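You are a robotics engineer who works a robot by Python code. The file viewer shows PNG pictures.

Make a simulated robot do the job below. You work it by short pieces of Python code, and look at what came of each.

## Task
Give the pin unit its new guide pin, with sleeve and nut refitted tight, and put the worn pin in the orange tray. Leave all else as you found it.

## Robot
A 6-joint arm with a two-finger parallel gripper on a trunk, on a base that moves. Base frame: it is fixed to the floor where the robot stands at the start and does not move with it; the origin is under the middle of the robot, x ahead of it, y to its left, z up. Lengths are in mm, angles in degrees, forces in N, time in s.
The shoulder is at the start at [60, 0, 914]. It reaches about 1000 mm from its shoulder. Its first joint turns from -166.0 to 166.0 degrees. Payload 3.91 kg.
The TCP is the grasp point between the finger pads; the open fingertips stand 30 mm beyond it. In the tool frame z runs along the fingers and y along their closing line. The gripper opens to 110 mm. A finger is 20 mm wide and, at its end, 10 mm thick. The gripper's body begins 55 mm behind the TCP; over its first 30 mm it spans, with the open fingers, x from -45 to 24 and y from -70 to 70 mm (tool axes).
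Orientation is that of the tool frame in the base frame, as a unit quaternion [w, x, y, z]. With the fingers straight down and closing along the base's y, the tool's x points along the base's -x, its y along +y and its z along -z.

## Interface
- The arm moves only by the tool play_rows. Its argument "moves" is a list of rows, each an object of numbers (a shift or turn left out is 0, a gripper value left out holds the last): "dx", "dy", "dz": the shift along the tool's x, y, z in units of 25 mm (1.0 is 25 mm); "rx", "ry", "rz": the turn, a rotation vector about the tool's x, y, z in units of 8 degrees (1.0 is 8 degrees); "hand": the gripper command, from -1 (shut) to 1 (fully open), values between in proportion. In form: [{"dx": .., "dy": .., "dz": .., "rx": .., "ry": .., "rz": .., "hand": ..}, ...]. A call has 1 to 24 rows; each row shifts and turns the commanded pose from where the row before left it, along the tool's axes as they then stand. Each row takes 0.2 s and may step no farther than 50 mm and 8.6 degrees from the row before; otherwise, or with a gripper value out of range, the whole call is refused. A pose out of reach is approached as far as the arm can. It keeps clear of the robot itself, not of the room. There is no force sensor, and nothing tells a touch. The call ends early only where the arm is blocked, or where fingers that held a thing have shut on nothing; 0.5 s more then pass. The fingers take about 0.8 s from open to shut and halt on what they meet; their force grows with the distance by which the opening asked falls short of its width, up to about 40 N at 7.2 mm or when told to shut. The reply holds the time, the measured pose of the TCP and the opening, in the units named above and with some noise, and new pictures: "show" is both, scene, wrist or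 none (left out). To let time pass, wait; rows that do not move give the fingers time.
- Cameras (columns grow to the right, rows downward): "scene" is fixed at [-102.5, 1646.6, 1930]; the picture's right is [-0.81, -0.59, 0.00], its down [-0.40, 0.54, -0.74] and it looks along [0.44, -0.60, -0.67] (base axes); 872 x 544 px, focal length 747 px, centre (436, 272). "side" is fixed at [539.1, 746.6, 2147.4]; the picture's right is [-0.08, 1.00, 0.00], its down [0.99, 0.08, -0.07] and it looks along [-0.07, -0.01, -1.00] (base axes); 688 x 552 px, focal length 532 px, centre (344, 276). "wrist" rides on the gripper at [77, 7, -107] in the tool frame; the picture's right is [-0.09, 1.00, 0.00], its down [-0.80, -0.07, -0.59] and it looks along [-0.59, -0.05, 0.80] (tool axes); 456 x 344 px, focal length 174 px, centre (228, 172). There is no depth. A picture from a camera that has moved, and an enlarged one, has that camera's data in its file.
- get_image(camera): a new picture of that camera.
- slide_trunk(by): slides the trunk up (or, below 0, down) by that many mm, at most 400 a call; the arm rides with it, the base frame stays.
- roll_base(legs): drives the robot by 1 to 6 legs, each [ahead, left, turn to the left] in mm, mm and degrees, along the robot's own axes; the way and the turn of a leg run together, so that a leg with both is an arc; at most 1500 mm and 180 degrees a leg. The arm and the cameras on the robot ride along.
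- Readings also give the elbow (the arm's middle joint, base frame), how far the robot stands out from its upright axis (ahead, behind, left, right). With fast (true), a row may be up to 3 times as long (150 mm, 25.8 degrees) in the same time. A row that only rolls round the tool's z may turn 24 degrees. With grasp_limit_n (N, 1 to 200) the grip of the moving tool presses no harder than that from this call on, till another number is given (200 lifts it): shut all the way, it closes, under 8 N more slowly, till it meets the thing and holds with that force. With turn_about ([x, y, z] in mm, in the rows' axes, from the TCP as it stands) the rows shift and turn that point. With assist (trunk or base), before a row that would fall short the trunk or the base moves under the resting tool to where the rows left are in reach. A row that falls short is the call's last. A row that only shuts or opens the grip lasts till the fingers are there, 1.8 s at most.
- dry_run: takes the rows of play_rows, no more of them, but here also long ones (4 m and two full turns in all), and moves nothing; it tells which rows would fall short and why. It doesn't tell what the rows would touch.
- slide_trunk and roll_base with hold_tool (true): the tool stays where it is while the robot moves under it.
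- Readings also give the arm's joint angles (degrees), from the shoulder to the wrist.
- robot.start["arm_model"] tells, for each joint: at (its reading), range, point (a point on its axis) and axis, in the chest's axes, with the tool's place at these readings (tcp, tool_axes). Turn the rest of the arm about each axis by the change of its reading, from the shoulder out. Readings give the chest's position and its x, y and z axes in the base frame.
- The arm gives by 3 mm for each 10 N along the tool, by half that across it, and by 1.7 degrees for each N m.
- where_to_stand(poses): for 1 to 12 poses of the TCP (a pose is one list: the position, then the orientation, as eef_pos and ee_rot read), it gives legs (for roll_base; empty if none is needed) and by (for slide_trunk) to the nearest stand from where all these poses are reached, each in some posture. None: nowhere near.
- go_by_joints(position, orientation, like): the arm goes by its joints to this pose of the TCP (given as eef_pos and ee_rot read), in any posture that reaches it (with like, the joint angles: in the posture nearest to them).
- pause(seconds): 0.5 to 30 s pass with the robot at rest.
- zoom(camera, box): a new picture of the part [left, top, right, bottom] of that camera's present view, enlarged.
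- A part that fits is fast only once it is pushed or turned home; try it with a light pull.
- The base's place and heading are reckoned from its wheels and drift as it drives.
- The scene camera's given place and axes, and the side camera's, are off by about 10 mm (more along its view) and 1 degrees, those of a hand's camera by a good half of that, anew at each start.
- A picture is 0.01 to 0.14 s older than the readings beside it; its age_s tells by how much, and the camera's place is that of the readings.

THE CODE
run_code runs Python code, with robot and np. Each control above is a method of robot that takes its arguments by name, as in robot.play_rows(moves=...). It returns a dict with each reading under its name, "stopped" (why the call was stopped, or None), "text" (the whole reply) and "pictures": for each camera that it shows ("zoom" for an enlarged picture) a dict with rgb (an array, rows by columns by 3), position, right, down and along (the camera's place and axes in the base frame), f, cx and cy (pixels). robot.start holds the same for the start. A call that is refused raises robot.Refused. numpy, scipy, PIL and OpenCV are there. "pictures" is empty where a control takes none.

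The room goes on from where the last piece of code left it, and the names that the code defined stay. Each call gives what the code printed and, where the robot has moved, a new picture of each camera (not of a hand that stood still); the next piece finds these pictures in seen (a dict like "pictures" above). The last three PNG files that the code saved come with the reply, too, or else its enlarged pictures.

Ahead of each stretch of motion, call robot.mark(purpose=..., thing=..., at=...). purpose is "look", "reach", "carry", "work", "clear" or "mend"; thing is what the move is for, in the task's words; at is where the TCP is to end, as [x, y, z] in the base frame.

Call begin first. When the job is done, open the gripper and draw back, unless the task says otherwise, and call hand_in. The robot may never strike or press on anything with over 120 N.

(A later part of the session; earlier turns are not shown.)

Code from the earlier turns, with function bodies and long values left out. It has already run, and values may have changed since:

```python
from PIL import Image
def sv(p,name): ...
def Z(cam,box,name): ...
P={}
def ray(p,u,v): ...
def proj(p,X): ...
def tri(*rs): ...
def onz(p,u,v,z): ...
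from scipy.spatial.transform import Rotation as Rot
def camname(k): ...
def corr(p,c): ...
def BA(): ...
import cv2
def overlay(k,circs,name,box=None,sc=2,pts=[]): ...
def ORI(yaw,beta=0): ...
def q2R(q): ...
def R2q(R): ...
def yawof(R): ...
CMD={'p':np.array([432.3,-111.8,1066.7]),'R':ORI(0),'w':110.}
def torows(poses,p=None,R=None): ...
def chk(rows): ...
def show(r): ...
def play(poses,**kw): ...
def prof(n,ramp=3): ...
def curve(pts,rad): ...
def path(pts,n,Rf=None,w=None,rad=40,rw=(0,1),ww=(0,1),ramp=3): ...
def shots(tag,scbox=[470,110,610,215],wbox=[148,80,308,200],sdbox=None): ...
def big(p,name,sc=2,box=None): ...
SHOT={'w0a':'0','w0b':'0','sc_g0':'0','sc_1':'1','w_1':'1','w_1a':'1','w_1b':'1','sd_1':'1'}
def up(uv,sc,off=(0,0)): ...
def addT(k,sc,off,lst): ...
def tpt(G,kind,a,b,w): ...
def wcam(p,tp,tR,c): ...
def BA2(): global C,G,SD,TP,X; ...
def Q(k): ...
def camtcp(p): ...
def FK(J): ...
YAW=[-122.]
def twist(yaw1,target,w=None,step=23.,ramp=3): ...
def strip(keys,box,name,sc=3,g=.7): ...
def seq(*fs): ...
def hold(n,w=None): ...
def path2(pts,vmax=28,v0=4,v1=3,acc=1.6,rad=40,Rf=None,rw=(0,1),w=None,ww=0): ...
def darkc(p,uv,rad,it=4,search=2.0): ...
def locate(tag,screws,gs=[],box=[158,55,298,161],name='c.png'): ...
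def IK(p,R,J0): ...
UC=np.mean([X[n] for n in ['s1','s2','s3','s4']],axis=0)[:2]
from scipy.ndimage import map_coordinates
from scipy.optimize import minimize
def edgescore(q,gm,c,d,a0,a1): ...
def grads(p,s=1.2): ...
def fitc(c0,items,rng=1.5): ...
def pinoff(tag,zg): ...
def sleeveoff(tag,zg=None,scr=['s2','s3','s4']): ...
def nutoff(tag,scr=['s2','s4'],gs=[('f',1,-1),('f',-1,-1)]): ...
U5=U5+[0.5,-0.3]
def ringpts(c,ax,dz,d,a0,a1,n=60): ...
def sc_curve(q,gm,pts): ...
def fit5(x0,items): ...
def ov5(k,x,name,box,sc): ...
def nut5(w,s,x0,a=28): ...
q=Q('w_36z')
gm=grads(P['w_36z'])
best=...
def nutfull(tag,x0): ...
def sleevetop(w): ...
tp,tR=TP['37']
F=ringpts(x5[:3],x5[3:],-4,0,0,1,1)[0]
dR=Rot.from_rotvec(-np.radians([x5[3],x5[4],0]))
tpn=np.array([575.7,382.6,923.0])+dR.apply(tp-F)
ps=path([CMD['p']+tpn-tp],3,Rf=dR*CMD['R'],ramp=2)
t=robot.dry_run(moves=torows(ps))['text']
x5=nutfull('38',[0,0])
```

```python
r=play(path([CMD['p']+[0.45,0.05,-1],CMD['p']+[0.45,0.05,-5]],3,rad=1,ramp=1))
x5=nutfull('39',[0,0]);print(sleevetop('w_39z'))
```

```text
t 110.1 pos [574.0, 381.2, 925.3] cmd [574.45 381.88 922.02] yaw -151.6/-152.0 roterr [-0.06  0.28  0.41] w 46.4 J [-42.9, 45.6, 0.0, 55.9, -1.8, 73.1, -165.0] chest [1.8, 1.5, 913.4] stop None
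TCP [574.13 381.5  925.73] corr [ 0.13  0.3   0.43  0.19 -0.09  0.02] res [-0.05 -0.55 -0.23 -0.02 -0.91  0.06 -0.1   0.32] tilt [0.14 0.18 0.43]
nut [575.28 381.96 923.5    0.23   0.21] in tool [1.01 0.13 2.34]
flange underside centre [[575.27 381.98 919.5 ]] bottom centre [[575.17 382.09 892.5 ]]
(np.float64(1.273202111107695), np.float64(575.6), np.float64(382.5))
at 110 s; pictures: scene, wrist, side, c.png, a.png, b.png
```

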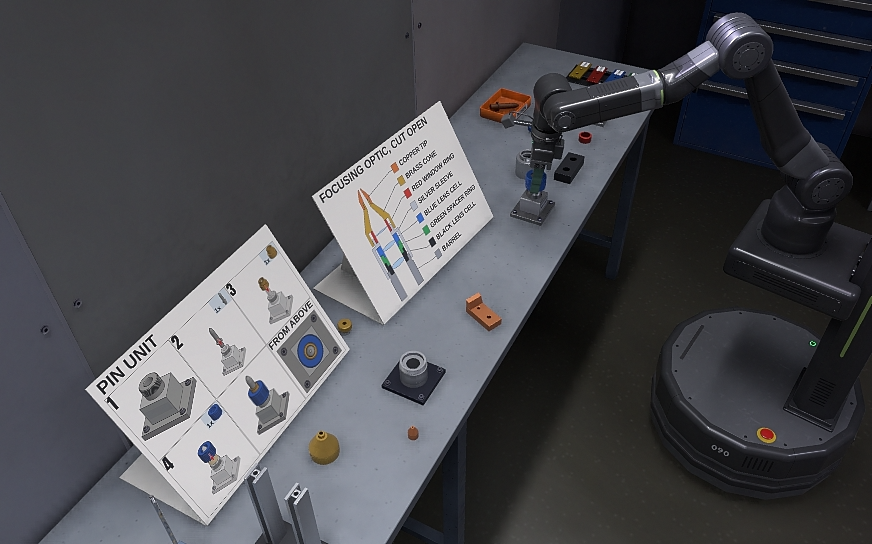

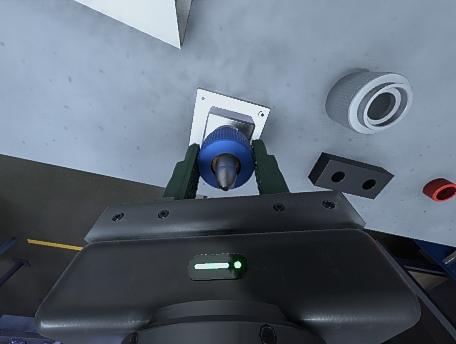

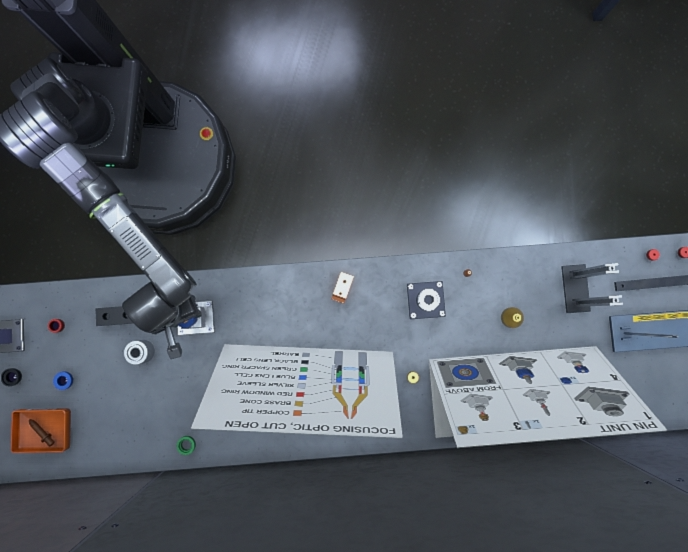

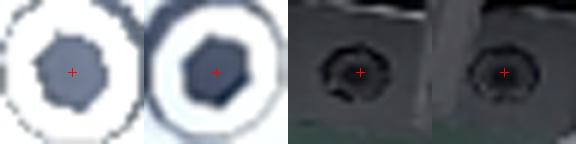

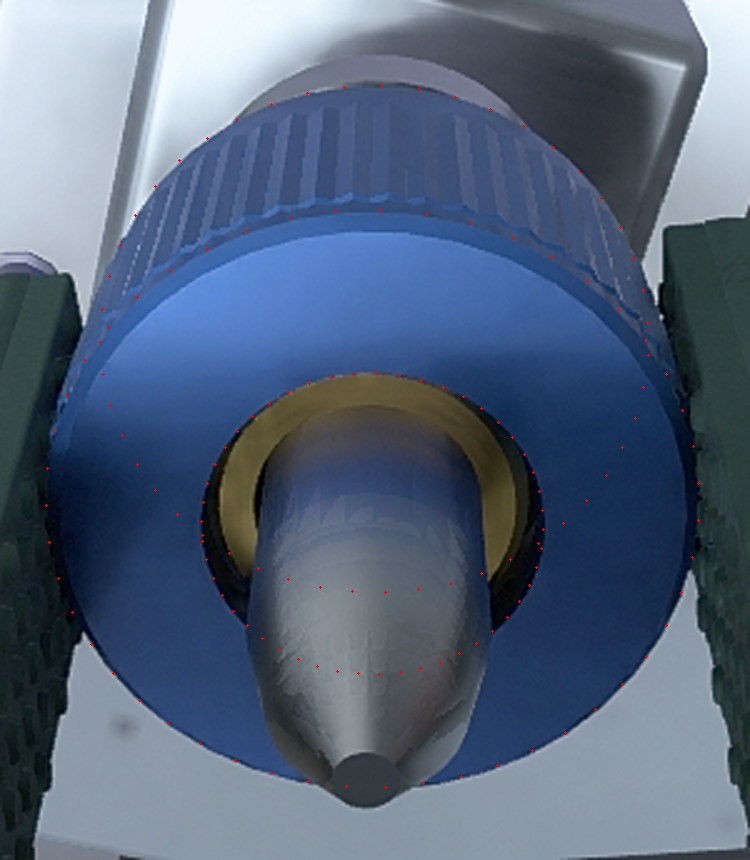

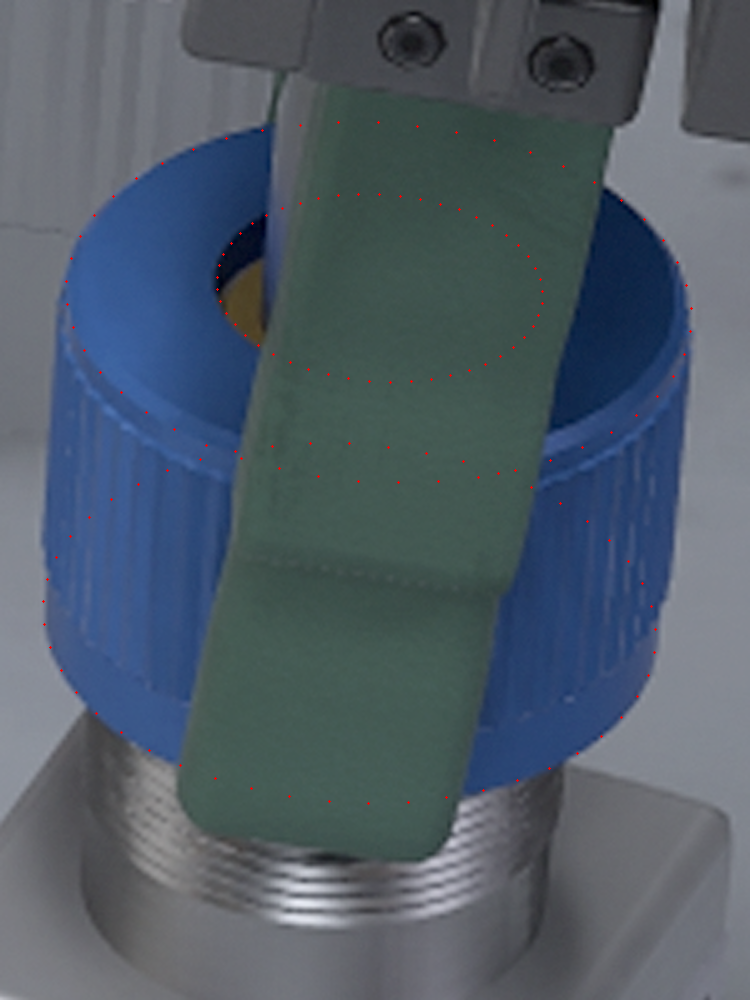

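```python
r=play(path([CMD['p']+[0.6,0.6,-1.5],CMD['p']+[0.6,0.6,-6.5]],4,rad=1,ramp=1))
x5=nutfull('40',[0,0])
```

```text
t 111.2 pos [575.0, 383.4, 918.9] cmd [575.05 382.48 915.52] yaw -151.7/-152.0 roterr [-0.05  0.28  0.27] w 46.4 J [-42.9, 46.2, 0.0, 56.2, -1.7, 72.4, -165.0] chest [1.5, 1.5, 913.4] stop None
TCP [575.11 382.28 918.79] corr [ 0.11 -1.12 -0.11  0.06 -0.1   0.06] res [ 0.29 -0.08 -0.22 -0.44 -1.68 -0.58  0.02  1.  ] tilt [0.01 0.18 0.33]
nut [575.94 382.55 916.47   0.32  -0.12] in tool [0.63 0.14 2.4 ]
flange underside centre [[575.95 382.57 912.47]] bottom centre [[576.01 382.73 885.47]]
at 111 s; pictures: scene, wrist, side, c.png, a.png, b.png
```

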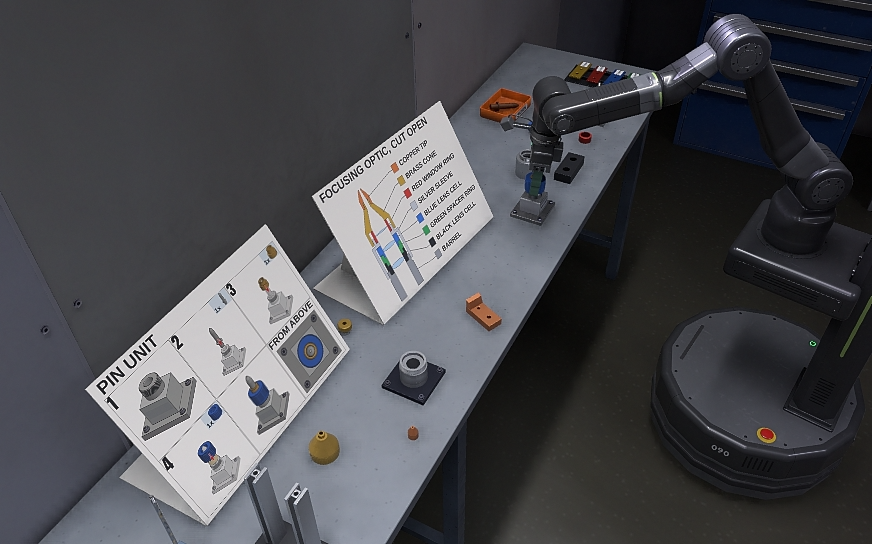

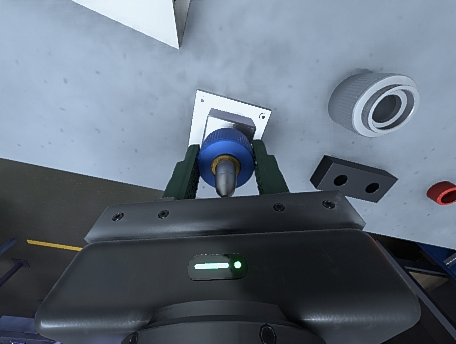

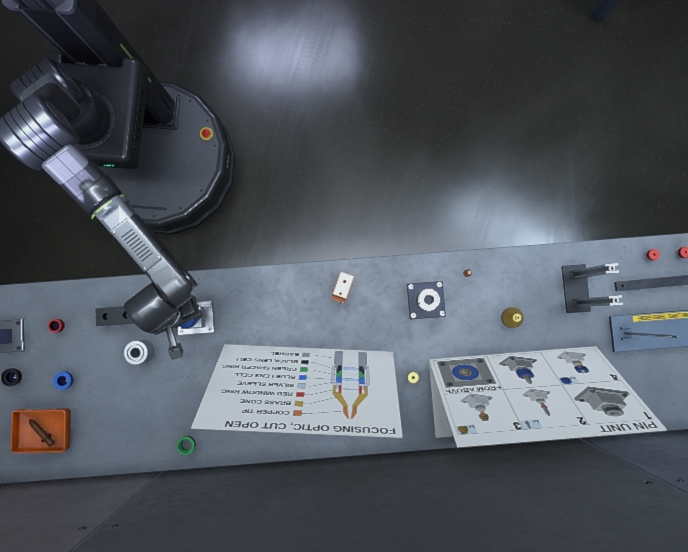

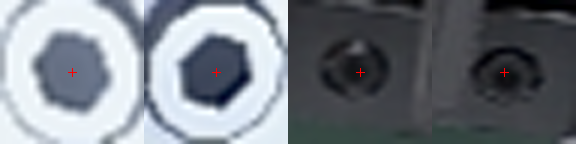

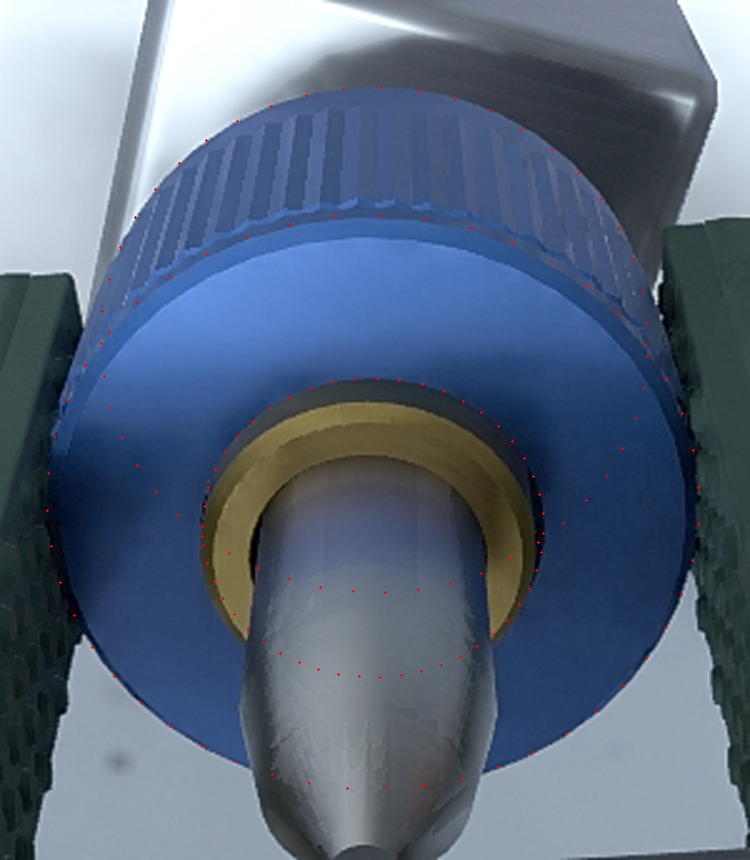

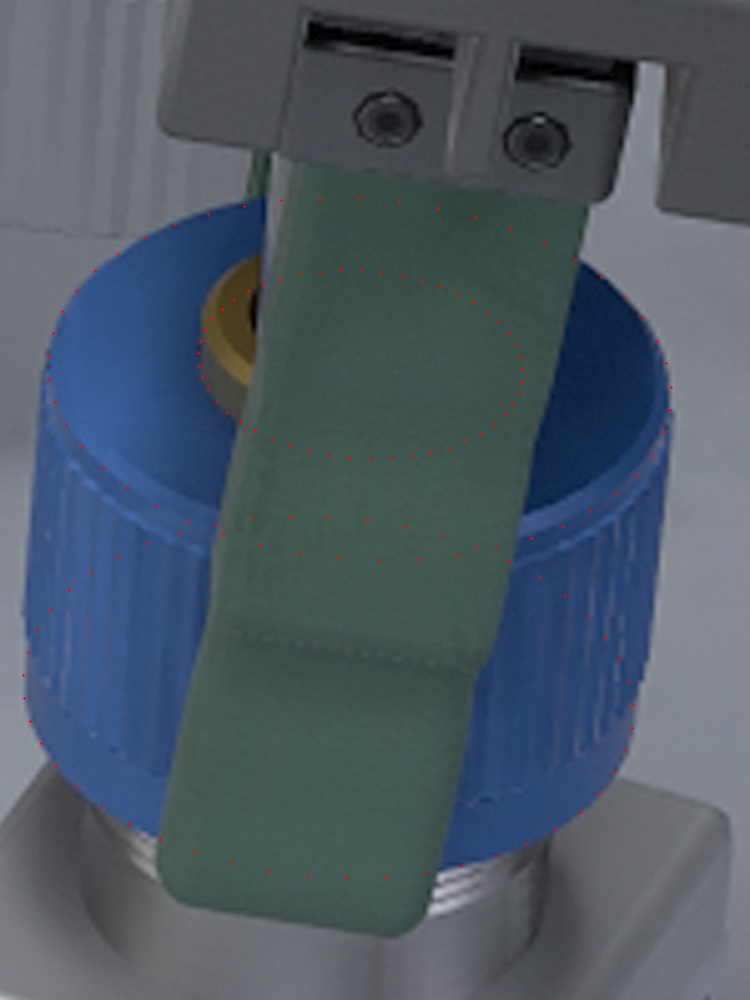

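```python
U6=np.array([575.6,382.6])
r=play(seq(lambda:hold(1,58),lambda:path([[*U6,917]],2,Rf=ORI(208))));YAW[0]=208.
x5=nutfull('41',[0,0])
```

```text
t 112.7 pos [575.1, 384.0, 918.8] cmd [575.6 382.6 917. ] yaw -151.8/-152.0 roterr [-0.14  0.08  0.24] w 58.4 J [-42.4, 48.8, 0.0, 50.9, -0.1, 80.4, -165.9] chest [1.9, 1.5, 913.4] stop None
TCP [575.69 383.03 919.1 ] corr [ 0.59 -0.97  0.3   0.11 -0.05  0.05] res [ 0.31 -0.02 -0.33 -0.46 -0.74  0.45  0.01  0.16] tilt [-0.03  0.03  0.29]
nut [575.95 382.44 916.48   0.42  -0.11] in tool [-0.04  0.64  2.62]
flange underside centre [[575.96 382.47 912.48]] bottom centre [[576.01 382.67 885.48]]
at 113 s; pictures: scene, wrist, side, c.png, a.png, b.png
```

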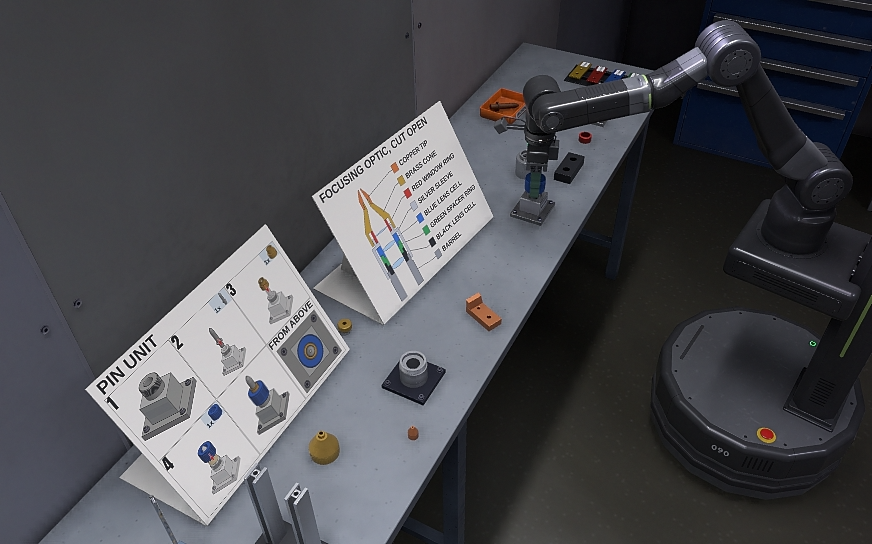

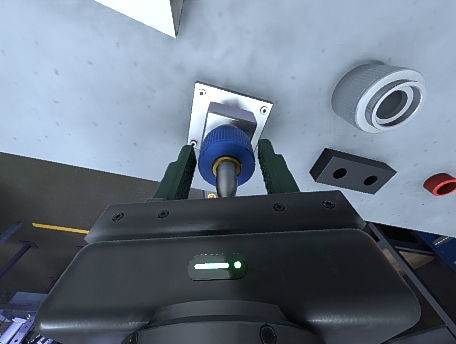

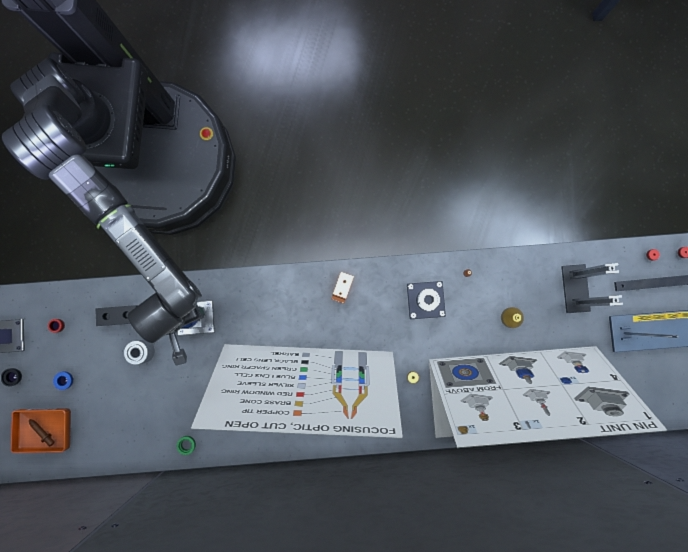

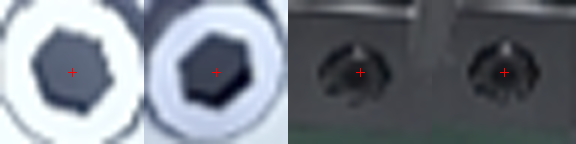

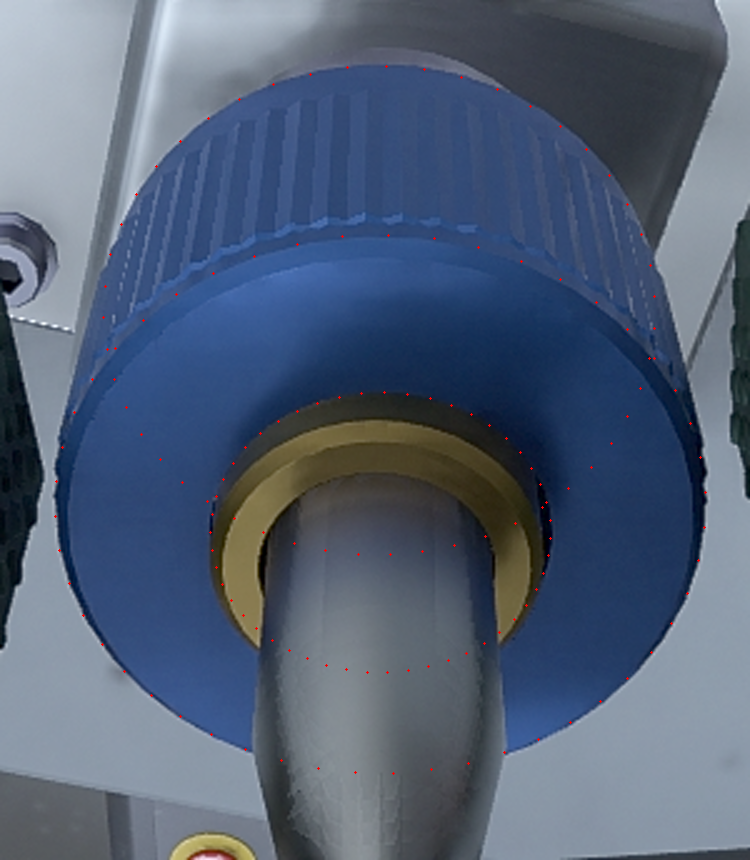

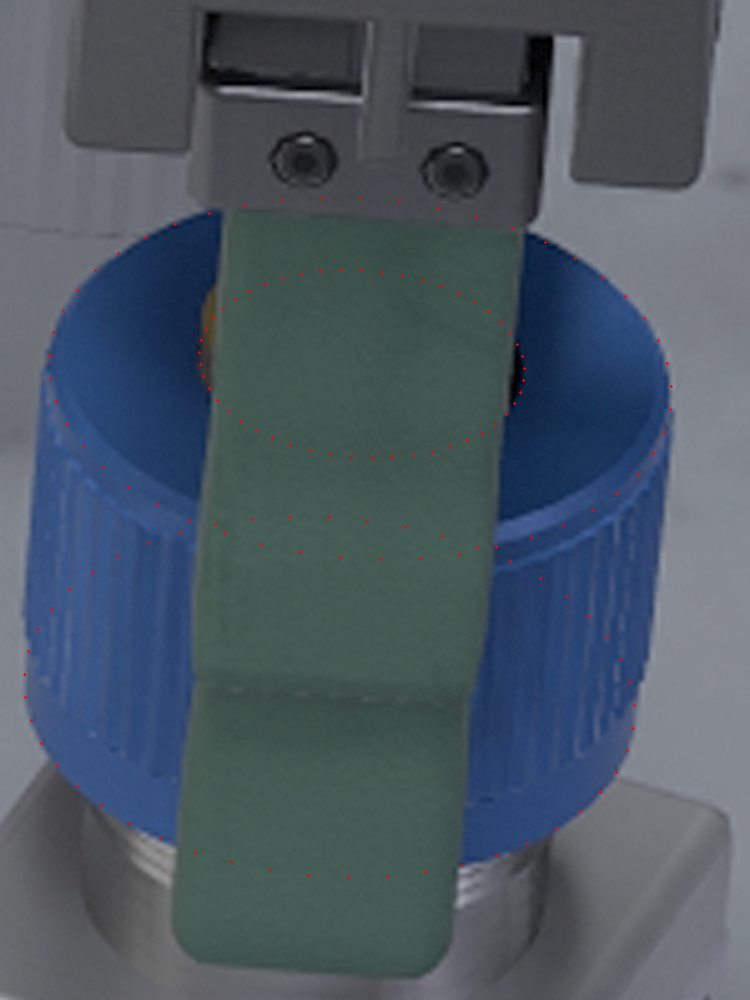

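```python
U6=np.array([575.8,382.3])
robot.mark(purpose='work',thing='nut',at=[*UC,917])
r=play(hold(1,0))
r=play(seq(lambda:path([[*U6,915.5]],1),lambda:twist(-124,[*U6,913.7])));YAW[0]=-124.
def nutz(k,arcs=[(-1.2,47,-20,25),(-31,46.6,40,85)]):
    q=Q(k);gm=grads(P[k],1.2);zs=np.arange(909,919,.05)
    sc=[sum(sc_curve(q,gm,ringpts(np.array([576.0,382.55,z]),[0,0],dz,d,a0,a1)) for dz,d,a0,a1 in arcs) for z in zs];return round(zs[np.argmax(sc)],2)
shots('42',wbox=[148,100,308,220])
print({k:nutz(k) for k in ['sc_1','sc_3','sc_4','sc_7','sc_9','sc_41','sc_42']})
strip(['sc_3','sc_41','sc_42'],[340,310,485,480],'a.png');strip(['w_3','w_41','w_42'],[150,60,300,280],'b.png')
```

```text
t 114.0 pos [576.1, 383.6, 919.1] cmd [575.6 382.6 917. ] yaw -151.8/-152.0 roterr [-0.17  0.19  0.24] w 46.5 J [-42.4, 48.9, 0.0, 50.6, -0.1, 80.6, -165.9] chest [1.7, 1.4, 913.4] stop None
t 118.0 pos [576.5, 382.8, 918.0] cmd [575.8 382.3 913.7] yaw -123.8/-124.0 roterr [-0.1  -0.05  0.21] w 46.5 J [-42.4, 48.9, 0.0, 50.8, -0.2, 80.2, 166.3] chest [1.5, 1.2, 913.4] stop None
{'sc_1': np.float64(911.85), 'sc_3': np.float64(911.75), 'sc_4': np.float64(913.2), 'sc_7': np.float64(914.55), 'sc_9': np.float64(915.95), 'sc_41': np.float64(916.25), 'sc_42': np.float64(914.95)}
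at 118 s; pictures: scene, wrist, side, a.png, b.png
```

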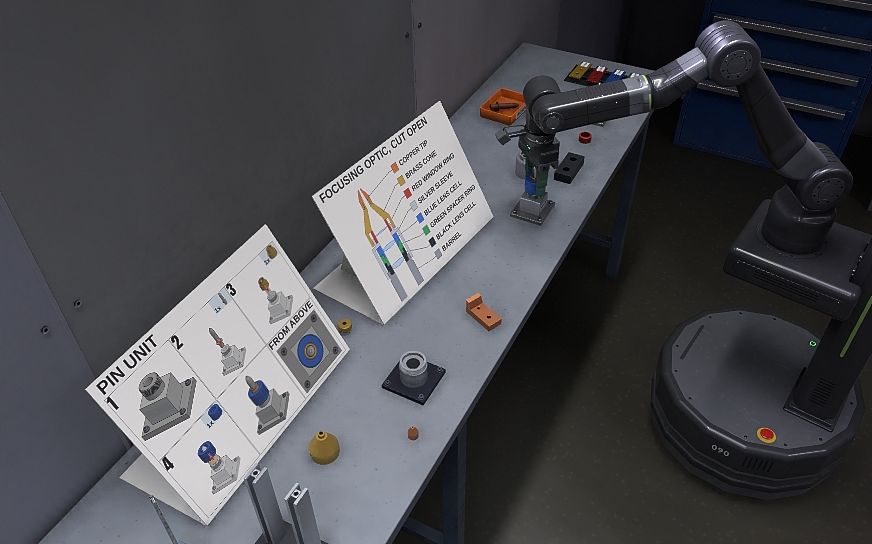

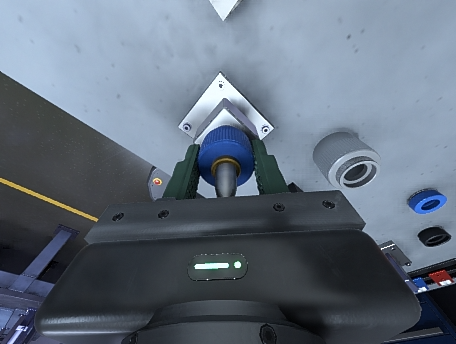

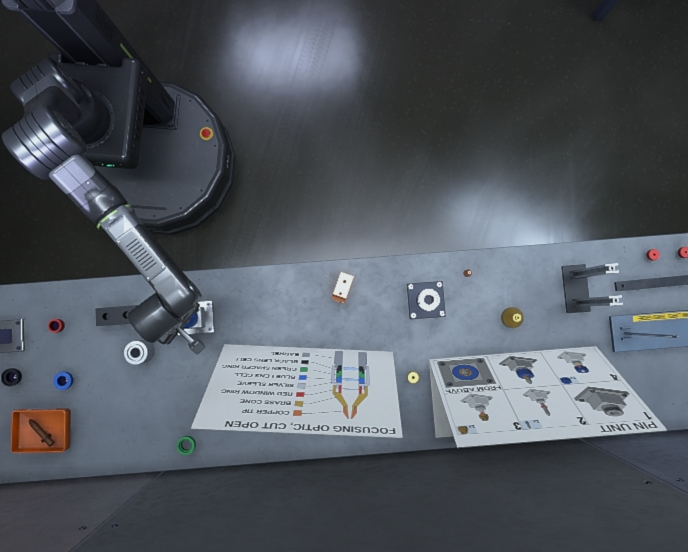

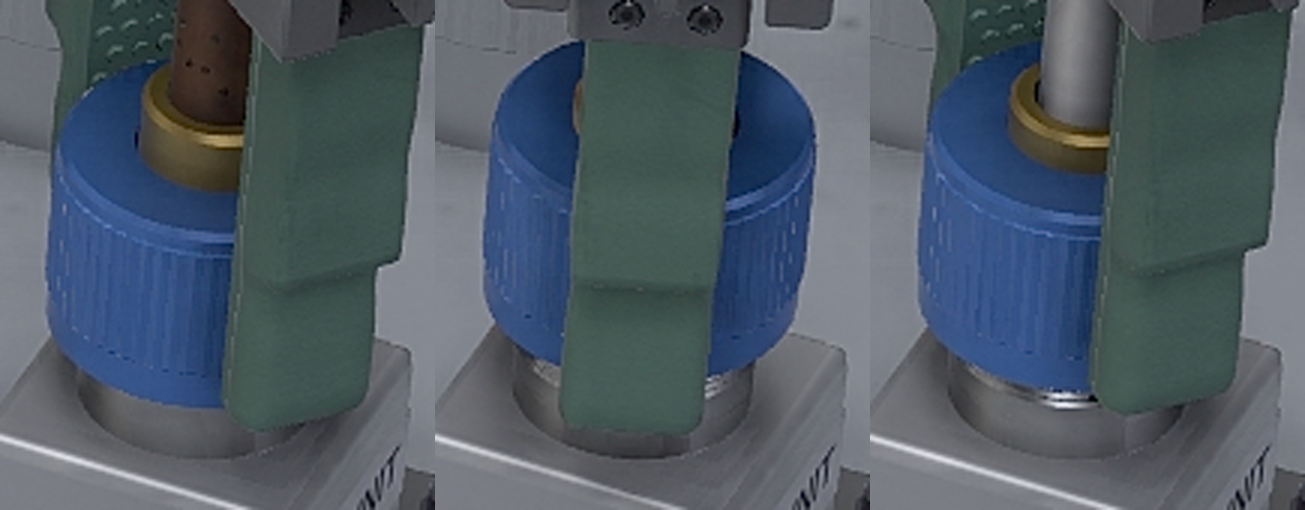

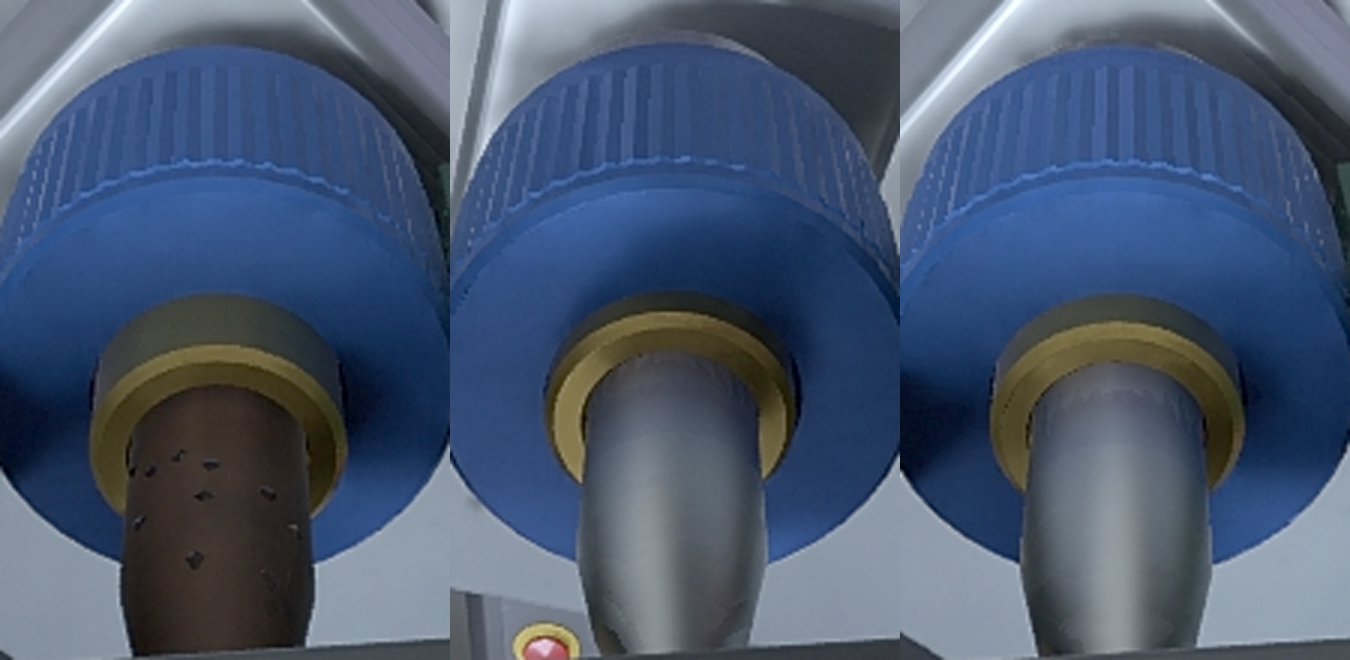

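```python
for tag,y1,z0,z1 in (('43',208,915.6,913.6),('44',176,914.2,912.5)):
    robot.mark(purpose='reach',thing='nut',at=[*UC,z0+2])
    r=play(seq(lambda:path([[*U6,z0]],2,w=64),lambda:hold(1),lambda:twist(y1,[*U6,z0],step=23.9,ramp=2)));YAW[0]=y1
    robot.mark(purpose='work',thing='nut',at=[*UC,z1+2])
    r=play(hold(1,0));assert 45<r['grip_width']<49
    r=play(twist(-124,[*U6,z1]));YAW[0]=-124.
    shots(tag,wbox=[148,100,308,220]);print(tag,nutz('sc_'+tag))
    if r['stopped']: break
strip(['sc_3','sc_43','sc_'+tag],[340,310,485,480],'a.png');strip(['w_3','w_43','w_'+tag],[150,60,300,280],'b.png')
```

```text
t 122.5 pos [576.2, 383.4, 917.8] cmd [575.8 382.3 915.6] yaw -151.5/-152.0 roterr [-0.22 -0.06  0.49] w 64.5 J [-42.3, 48.9, 0.0, 50.7, -0.1, 80.5, -166.1] chest [1.8, 1.5, 913.4] stop None
t 123.7 pos [575.6, 382.4, 917.7] cmd [575.8 382.3 915.6] yaw -151.4/-152.0 roterr [-0.  -0.   0.6] w 46.5 J [-42.3, 48.8, 0.0, 51.0, -0.1, 80.2, -166.1] chest [1.9, 1.9, 913.4] stop None
t 127.5 pos [575.5, 383.0, 916.1] cmd [575.8 382.3 913.6] yaw -123.6/-124.0 roterr [-0.1  -0.05  0.36] w 46.5 J [-42.4, 48.9, 0.0, 51.2, -0.1, 80.0, 166.1] chest [2.1, 1.7, 913.4] stop None
43 913.5
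t 131.8 pos [576.3, 380.8, 915.1] cmd [575.8 382.3 914.2] yaw 176.6/176.0 roterr [-0.   -0.11  0.56] w 64.4 J [-42.3, 48.8, 0.0, 51.1, 0.0, 79.9, -134.2] chest [1.8, 1.5, 913.4] stop None
t 133.0 pos [576.2, 383.4, 915.7] cmd [575.8 382.3 914.2] yaw 176.6/176.0 roterr [-0.   -0.11  0.56] w 46.8 J [-42.3, 48.9, 0.0, 51.0, 0.0, 80.0, -134.2] chest [2.1, 1.7, 913.4] stop None
t 136.6 pos [575.6, 383.3, 915.8] cmd [575.8 382.3 912.5] yaw -123.9/-124.0 roterr [ 0.15 -0.05  0.05] w 46.8 J [-42.3, 48.7, 0.0, 51.4, 0.1, 79.5, 166.2] chest [2.3, 2.1, 913.4] stop None
44 912.3
at 137 s; pictures: scene, wrist, side, a.png, b.png
```

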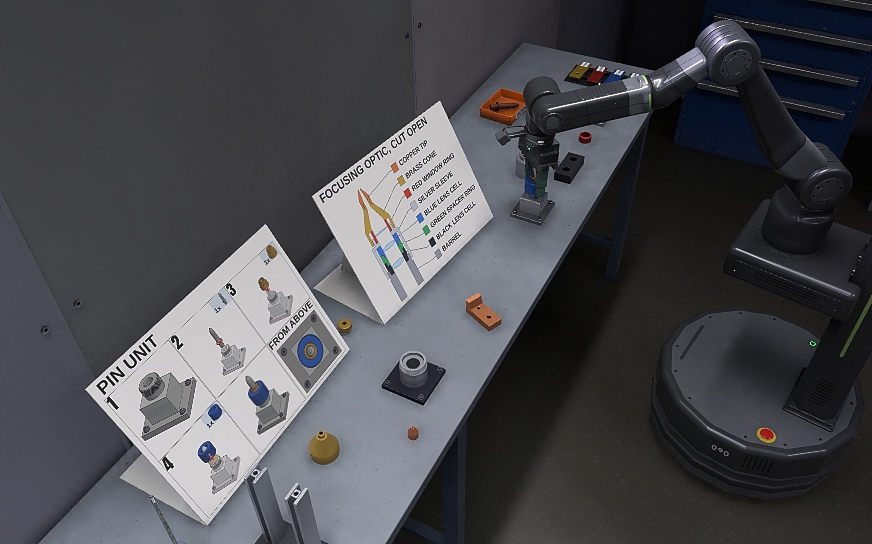

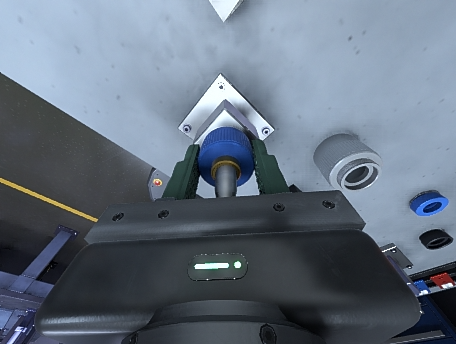

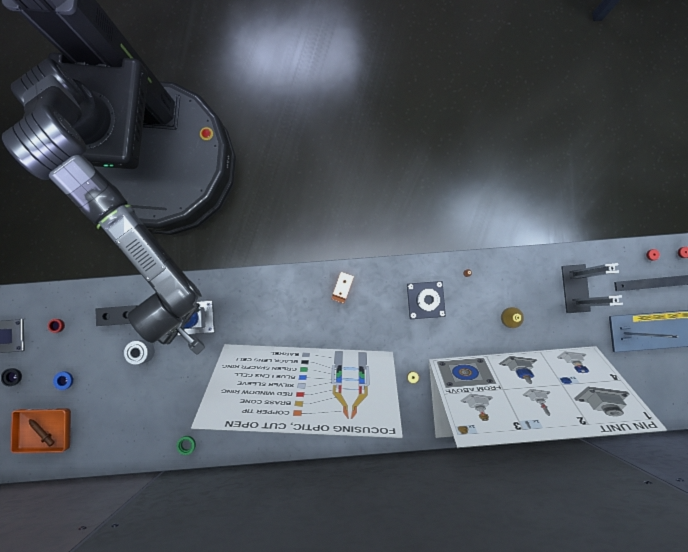

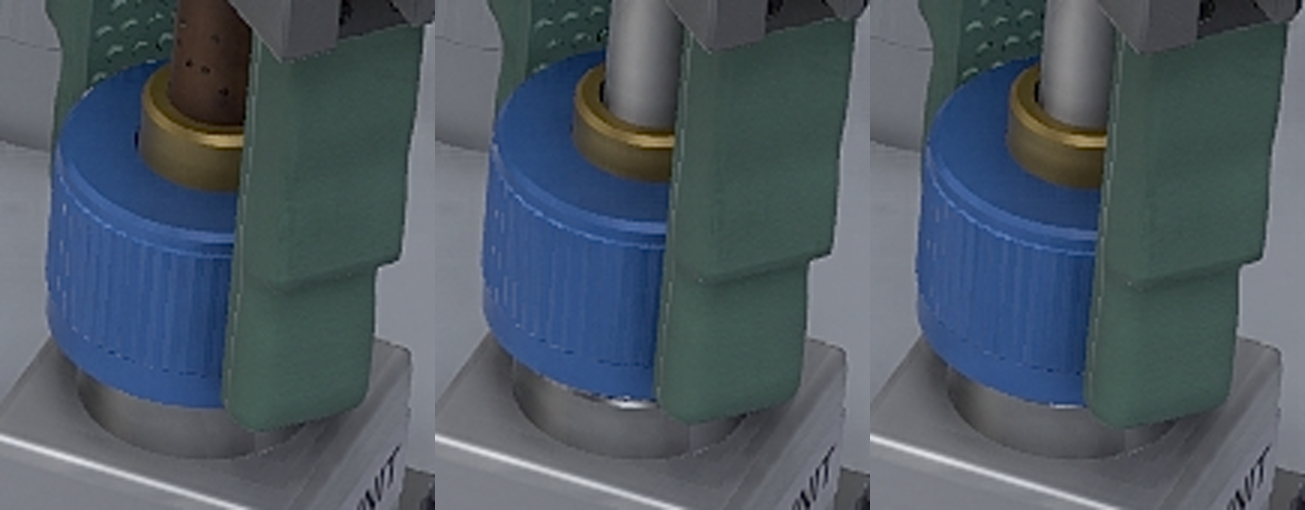

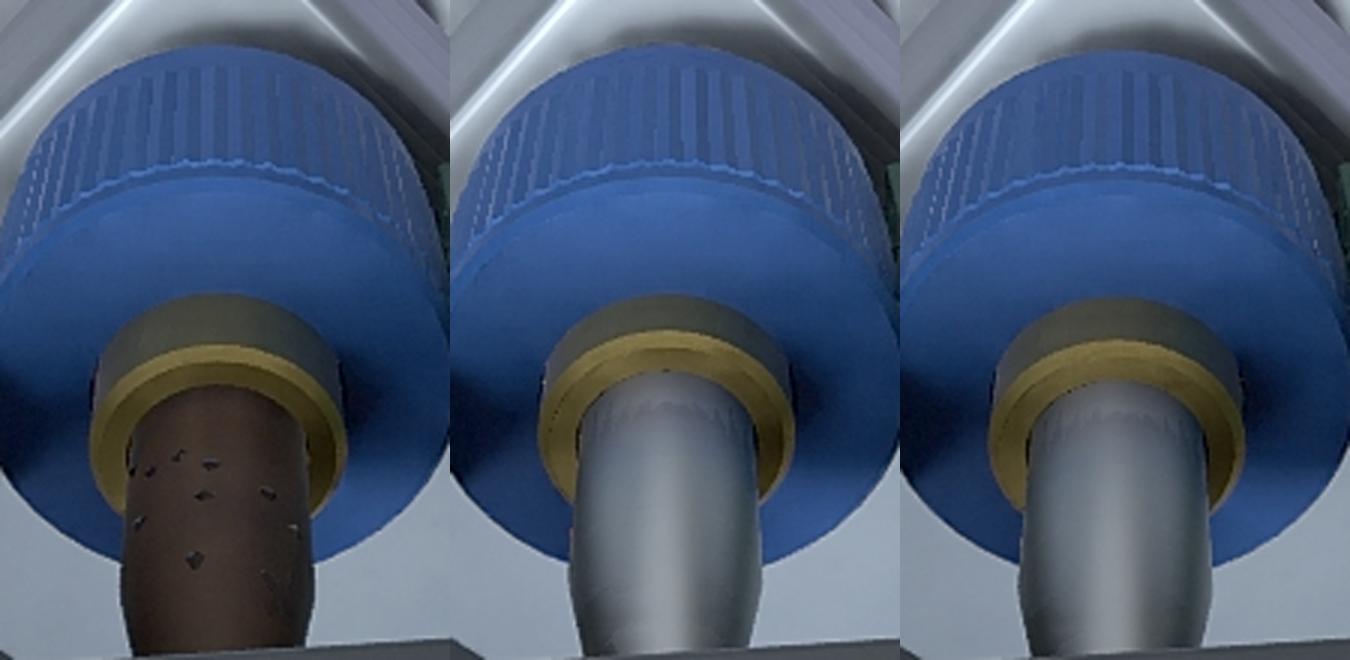

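```python
robot.mark(purpose='reach',thing='nut',at=[*UC,915])
r=play(seq(lambda:path([[*U6,913]],2,w=64),lambda:hold(1),lambda:twist(70,[*U6,913],step=23.9,ramp=2)));YAW[0]=70.
robot.mark(purpose='work',thing='nut',at=[*UC,914.5])
r=play(hold(1,0));assert 45<r['grip_width']<49
shots('45',wbox=[148,100,308,220])
ang=np.cumsum([8,15,18,18,16,13,10,8,7,6,5,4,4]);print(ang)
r=play([(np.r_[U6,913-.7*a/ang[-1]],ORI(70-a),None) for a in ang]);YAW[0]=70.-ang[-1]
shots('46',wbox=[148,100,308,220]);print(nutz('sc_46',[(-31,46.6,70,160),(-1.2,47,70,160)]),nutz('sc_unit',[(-31,46.6,70,160),(-1.2,47,70,160)]))
strip(['sc_1','sc_45','sc_46'],[340,310,485,480],'a.png');strip(['w_3','w_45','w_46'],[150,60,300,280],'b.png')
```

```text
t 140.1 pos [575.5, 381.6, 915.3] cmd [575.8 382.3 913. ] yaw 70.5/70.0 roterr [0.03 0.16 0.46] w 63.9 J [-42.3, 48.8, 0.0, 51.3, 0.1, 79.9, -28.3] chest [1.9, 1.6, 913.4] stop None
t 141.1 pos [576.1, 381.7, 916.3] cmd [575.8 382.3 913. ] yaw 70.6/70.0 roterr [0.03 0.16 0.62] w 46.3 J [-42.3, 48.8, 0.0, 51.2, 0.1, 80.0, -28.3] chest [2.1, 1.7, 913.4] stop None
[  8  23  41  59  75  88  98 106 113 119 124 128 132]
t 144.1 pos [575.7, 383.5, 916.4] cmd [575.8 382.3 912.3] yaw -61.2/-62.0 roterr [0.22 0.14 0.82] w 46.0 J [-42.3, 48.8, 0.0, 51.2, 0.2, 79.8, 103.4] chest [1.9, 1.9, 913.4] stop None
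912.1 912.15
at 144 s; pictures: scene, wrist, side, a.png, b.png
```

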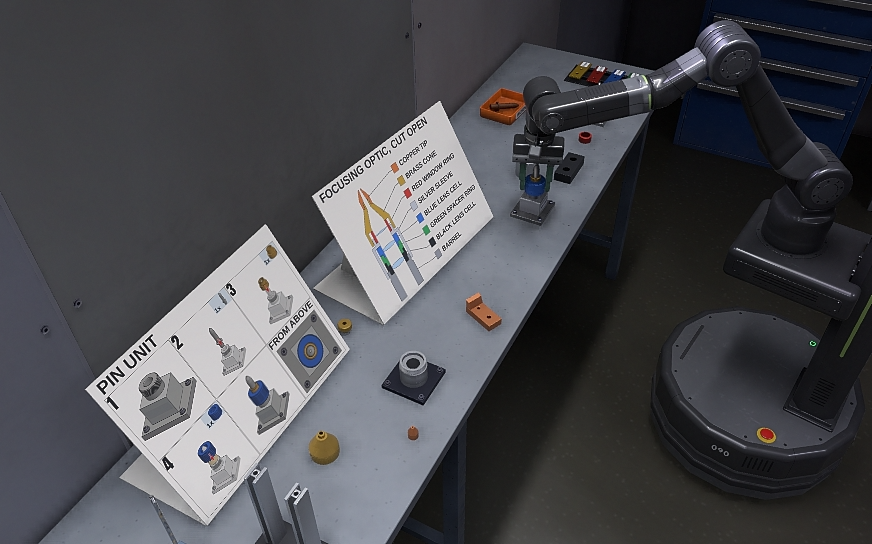

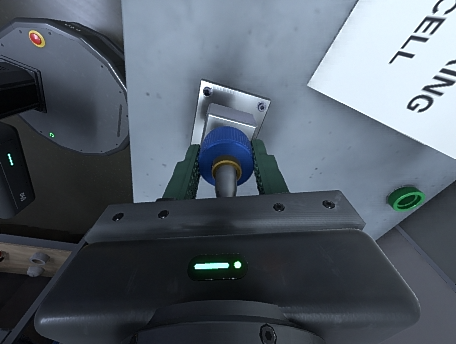

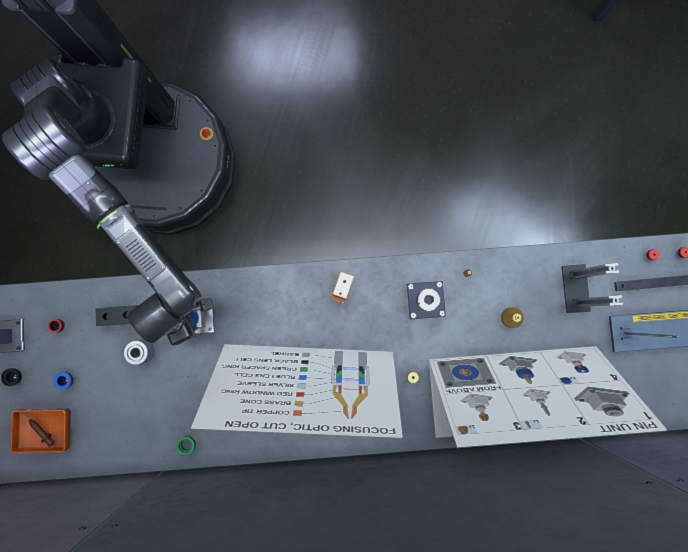

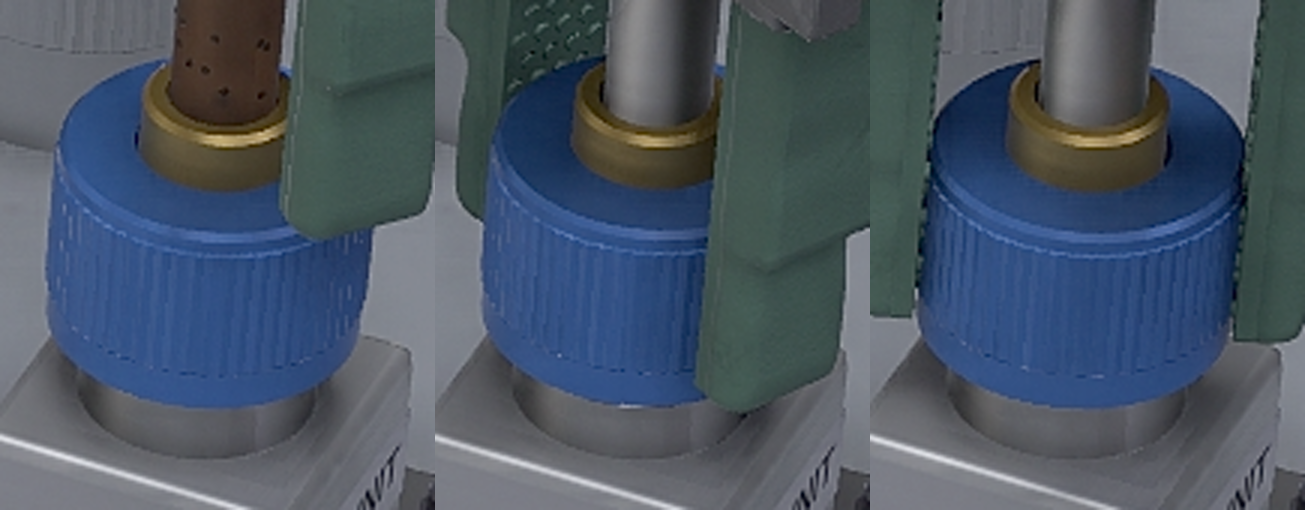

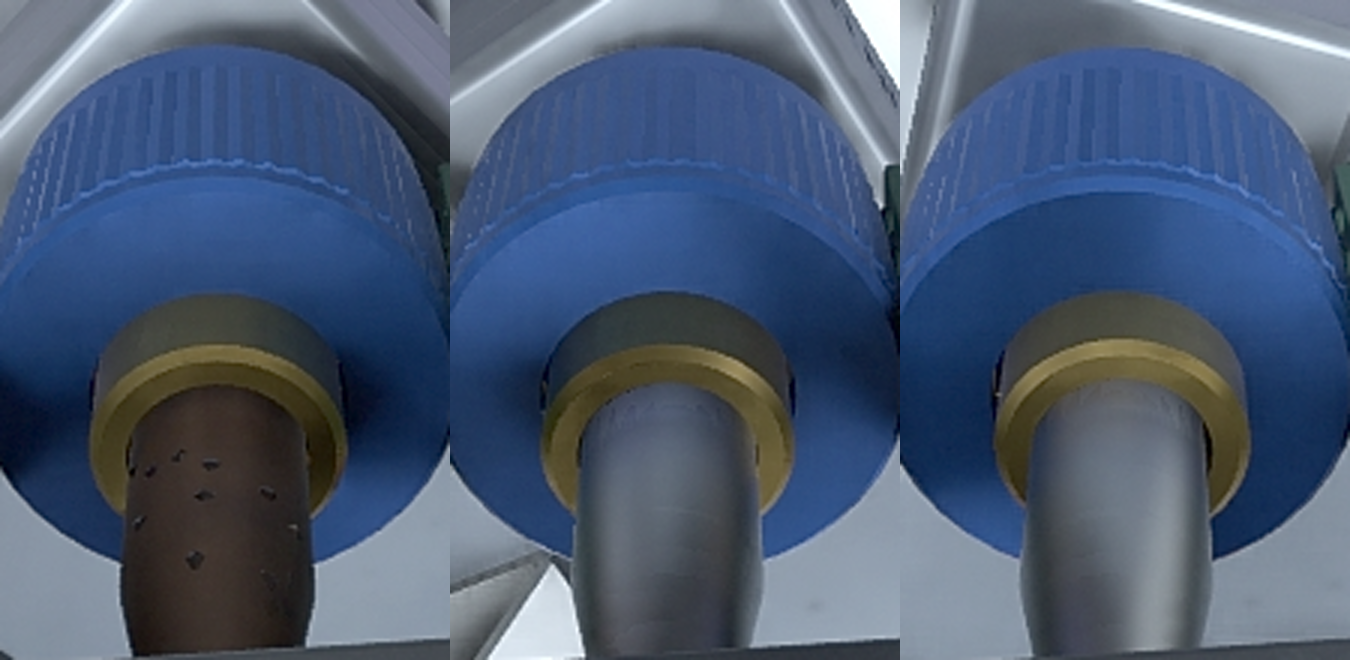

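```python
def knurl(k,a0,a1,zs=np.arange(888,907,.5),n=None):
    q=Q(k);g=P[k]['rgb'].astype(float).mean(2);a=np.radians(np.arange(a0,a1,.25));s=0
    for z in zs:
        uv=proj(q,np.c_[576.0+23.8*np.cos(a),382.55+23.8*np.sin(a),z+0*a]);s=s+map_coordinates(g,[uv[:,1]-.5,uv[:,0]-.5],order=1)
    s=s/len(zs);s=(s-np.polyval(np.polyfit(a,s,4),a))*np.hanning(len(a))
    if n is None: n=max(range(30,90),key=lambda n:abs((s*np.exp(1j*n*a)).sum()))
    F=(s*np.exp(1j*n*a)).sum();return n,round(np.degrees(np.angle(F))/n,2),round(abs(F),1)
P['sc_46z']=robot.zoom(camera='scene',box=[472,155,592,230])['pictures']['zoom']
for k in ['sc_unit','sc_new','sc_46','sc_46z']: print(k,knurl(k,70,166))
```

```text
sc_unit (60, np.float64(-1.44), np.float64(152.0))
sc_new (60, np.float64(-1.52), np.float64(232.2))
sc_46 (60, np.float64(1.23), np.float64(167.4))
sc_46z (60, np.float64(1.47), np.float64(204.3))
at 144 s; pictures: 271_zoom.png
```

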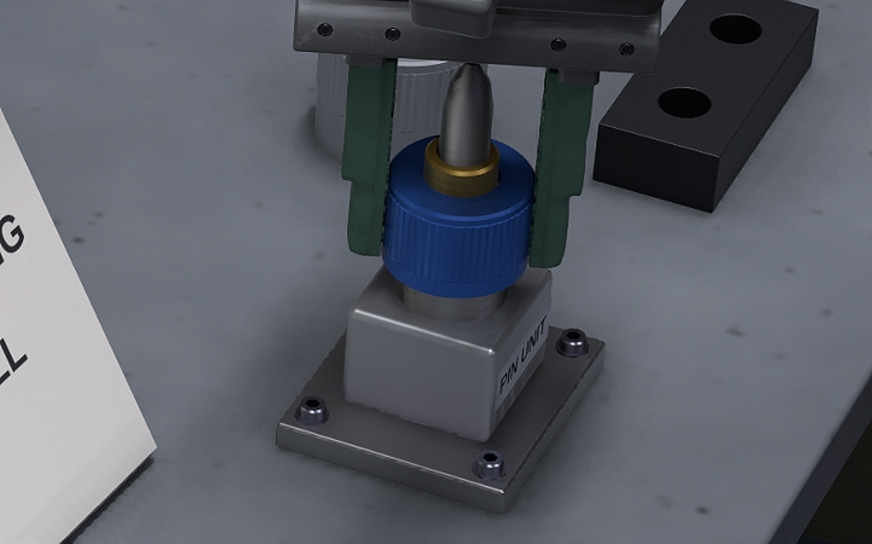

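```python
r=play(twist(YAW[0]-15,CMD['p'],step=5,ramp=1));YAW[0]-=15
shots('47',wbox=[148,100,308,220]);P['sc_47z']=Z('scene',[472,155,592,230],'a.png')
print(knurl('sc_47',70,166),knurl('sc_47z',70,166),nutz('sc_47',[(-31,46.6,70,160),(-1.2,47,70,160)]))
```

```text
t 145.4 pos [576.0, 383.0, 916.3] cmd [575.8 382.3 912.3] yaw -75.3/-77.0 roterr [0.16 0.02 1.7 ] w 46.5 J [-42.3, 48.9, 0.0, 51.1, 0.2, 79.8, 117.5] chest [1.8, 1.7, 913.4] stop None
(60, np.float64(0.57), np.float64(177.4)) (60, np.float64(0.72), np.float64(232.8)) 912.1
at 145 s; pictures: scene, wrist, side, b.png, a.png
```

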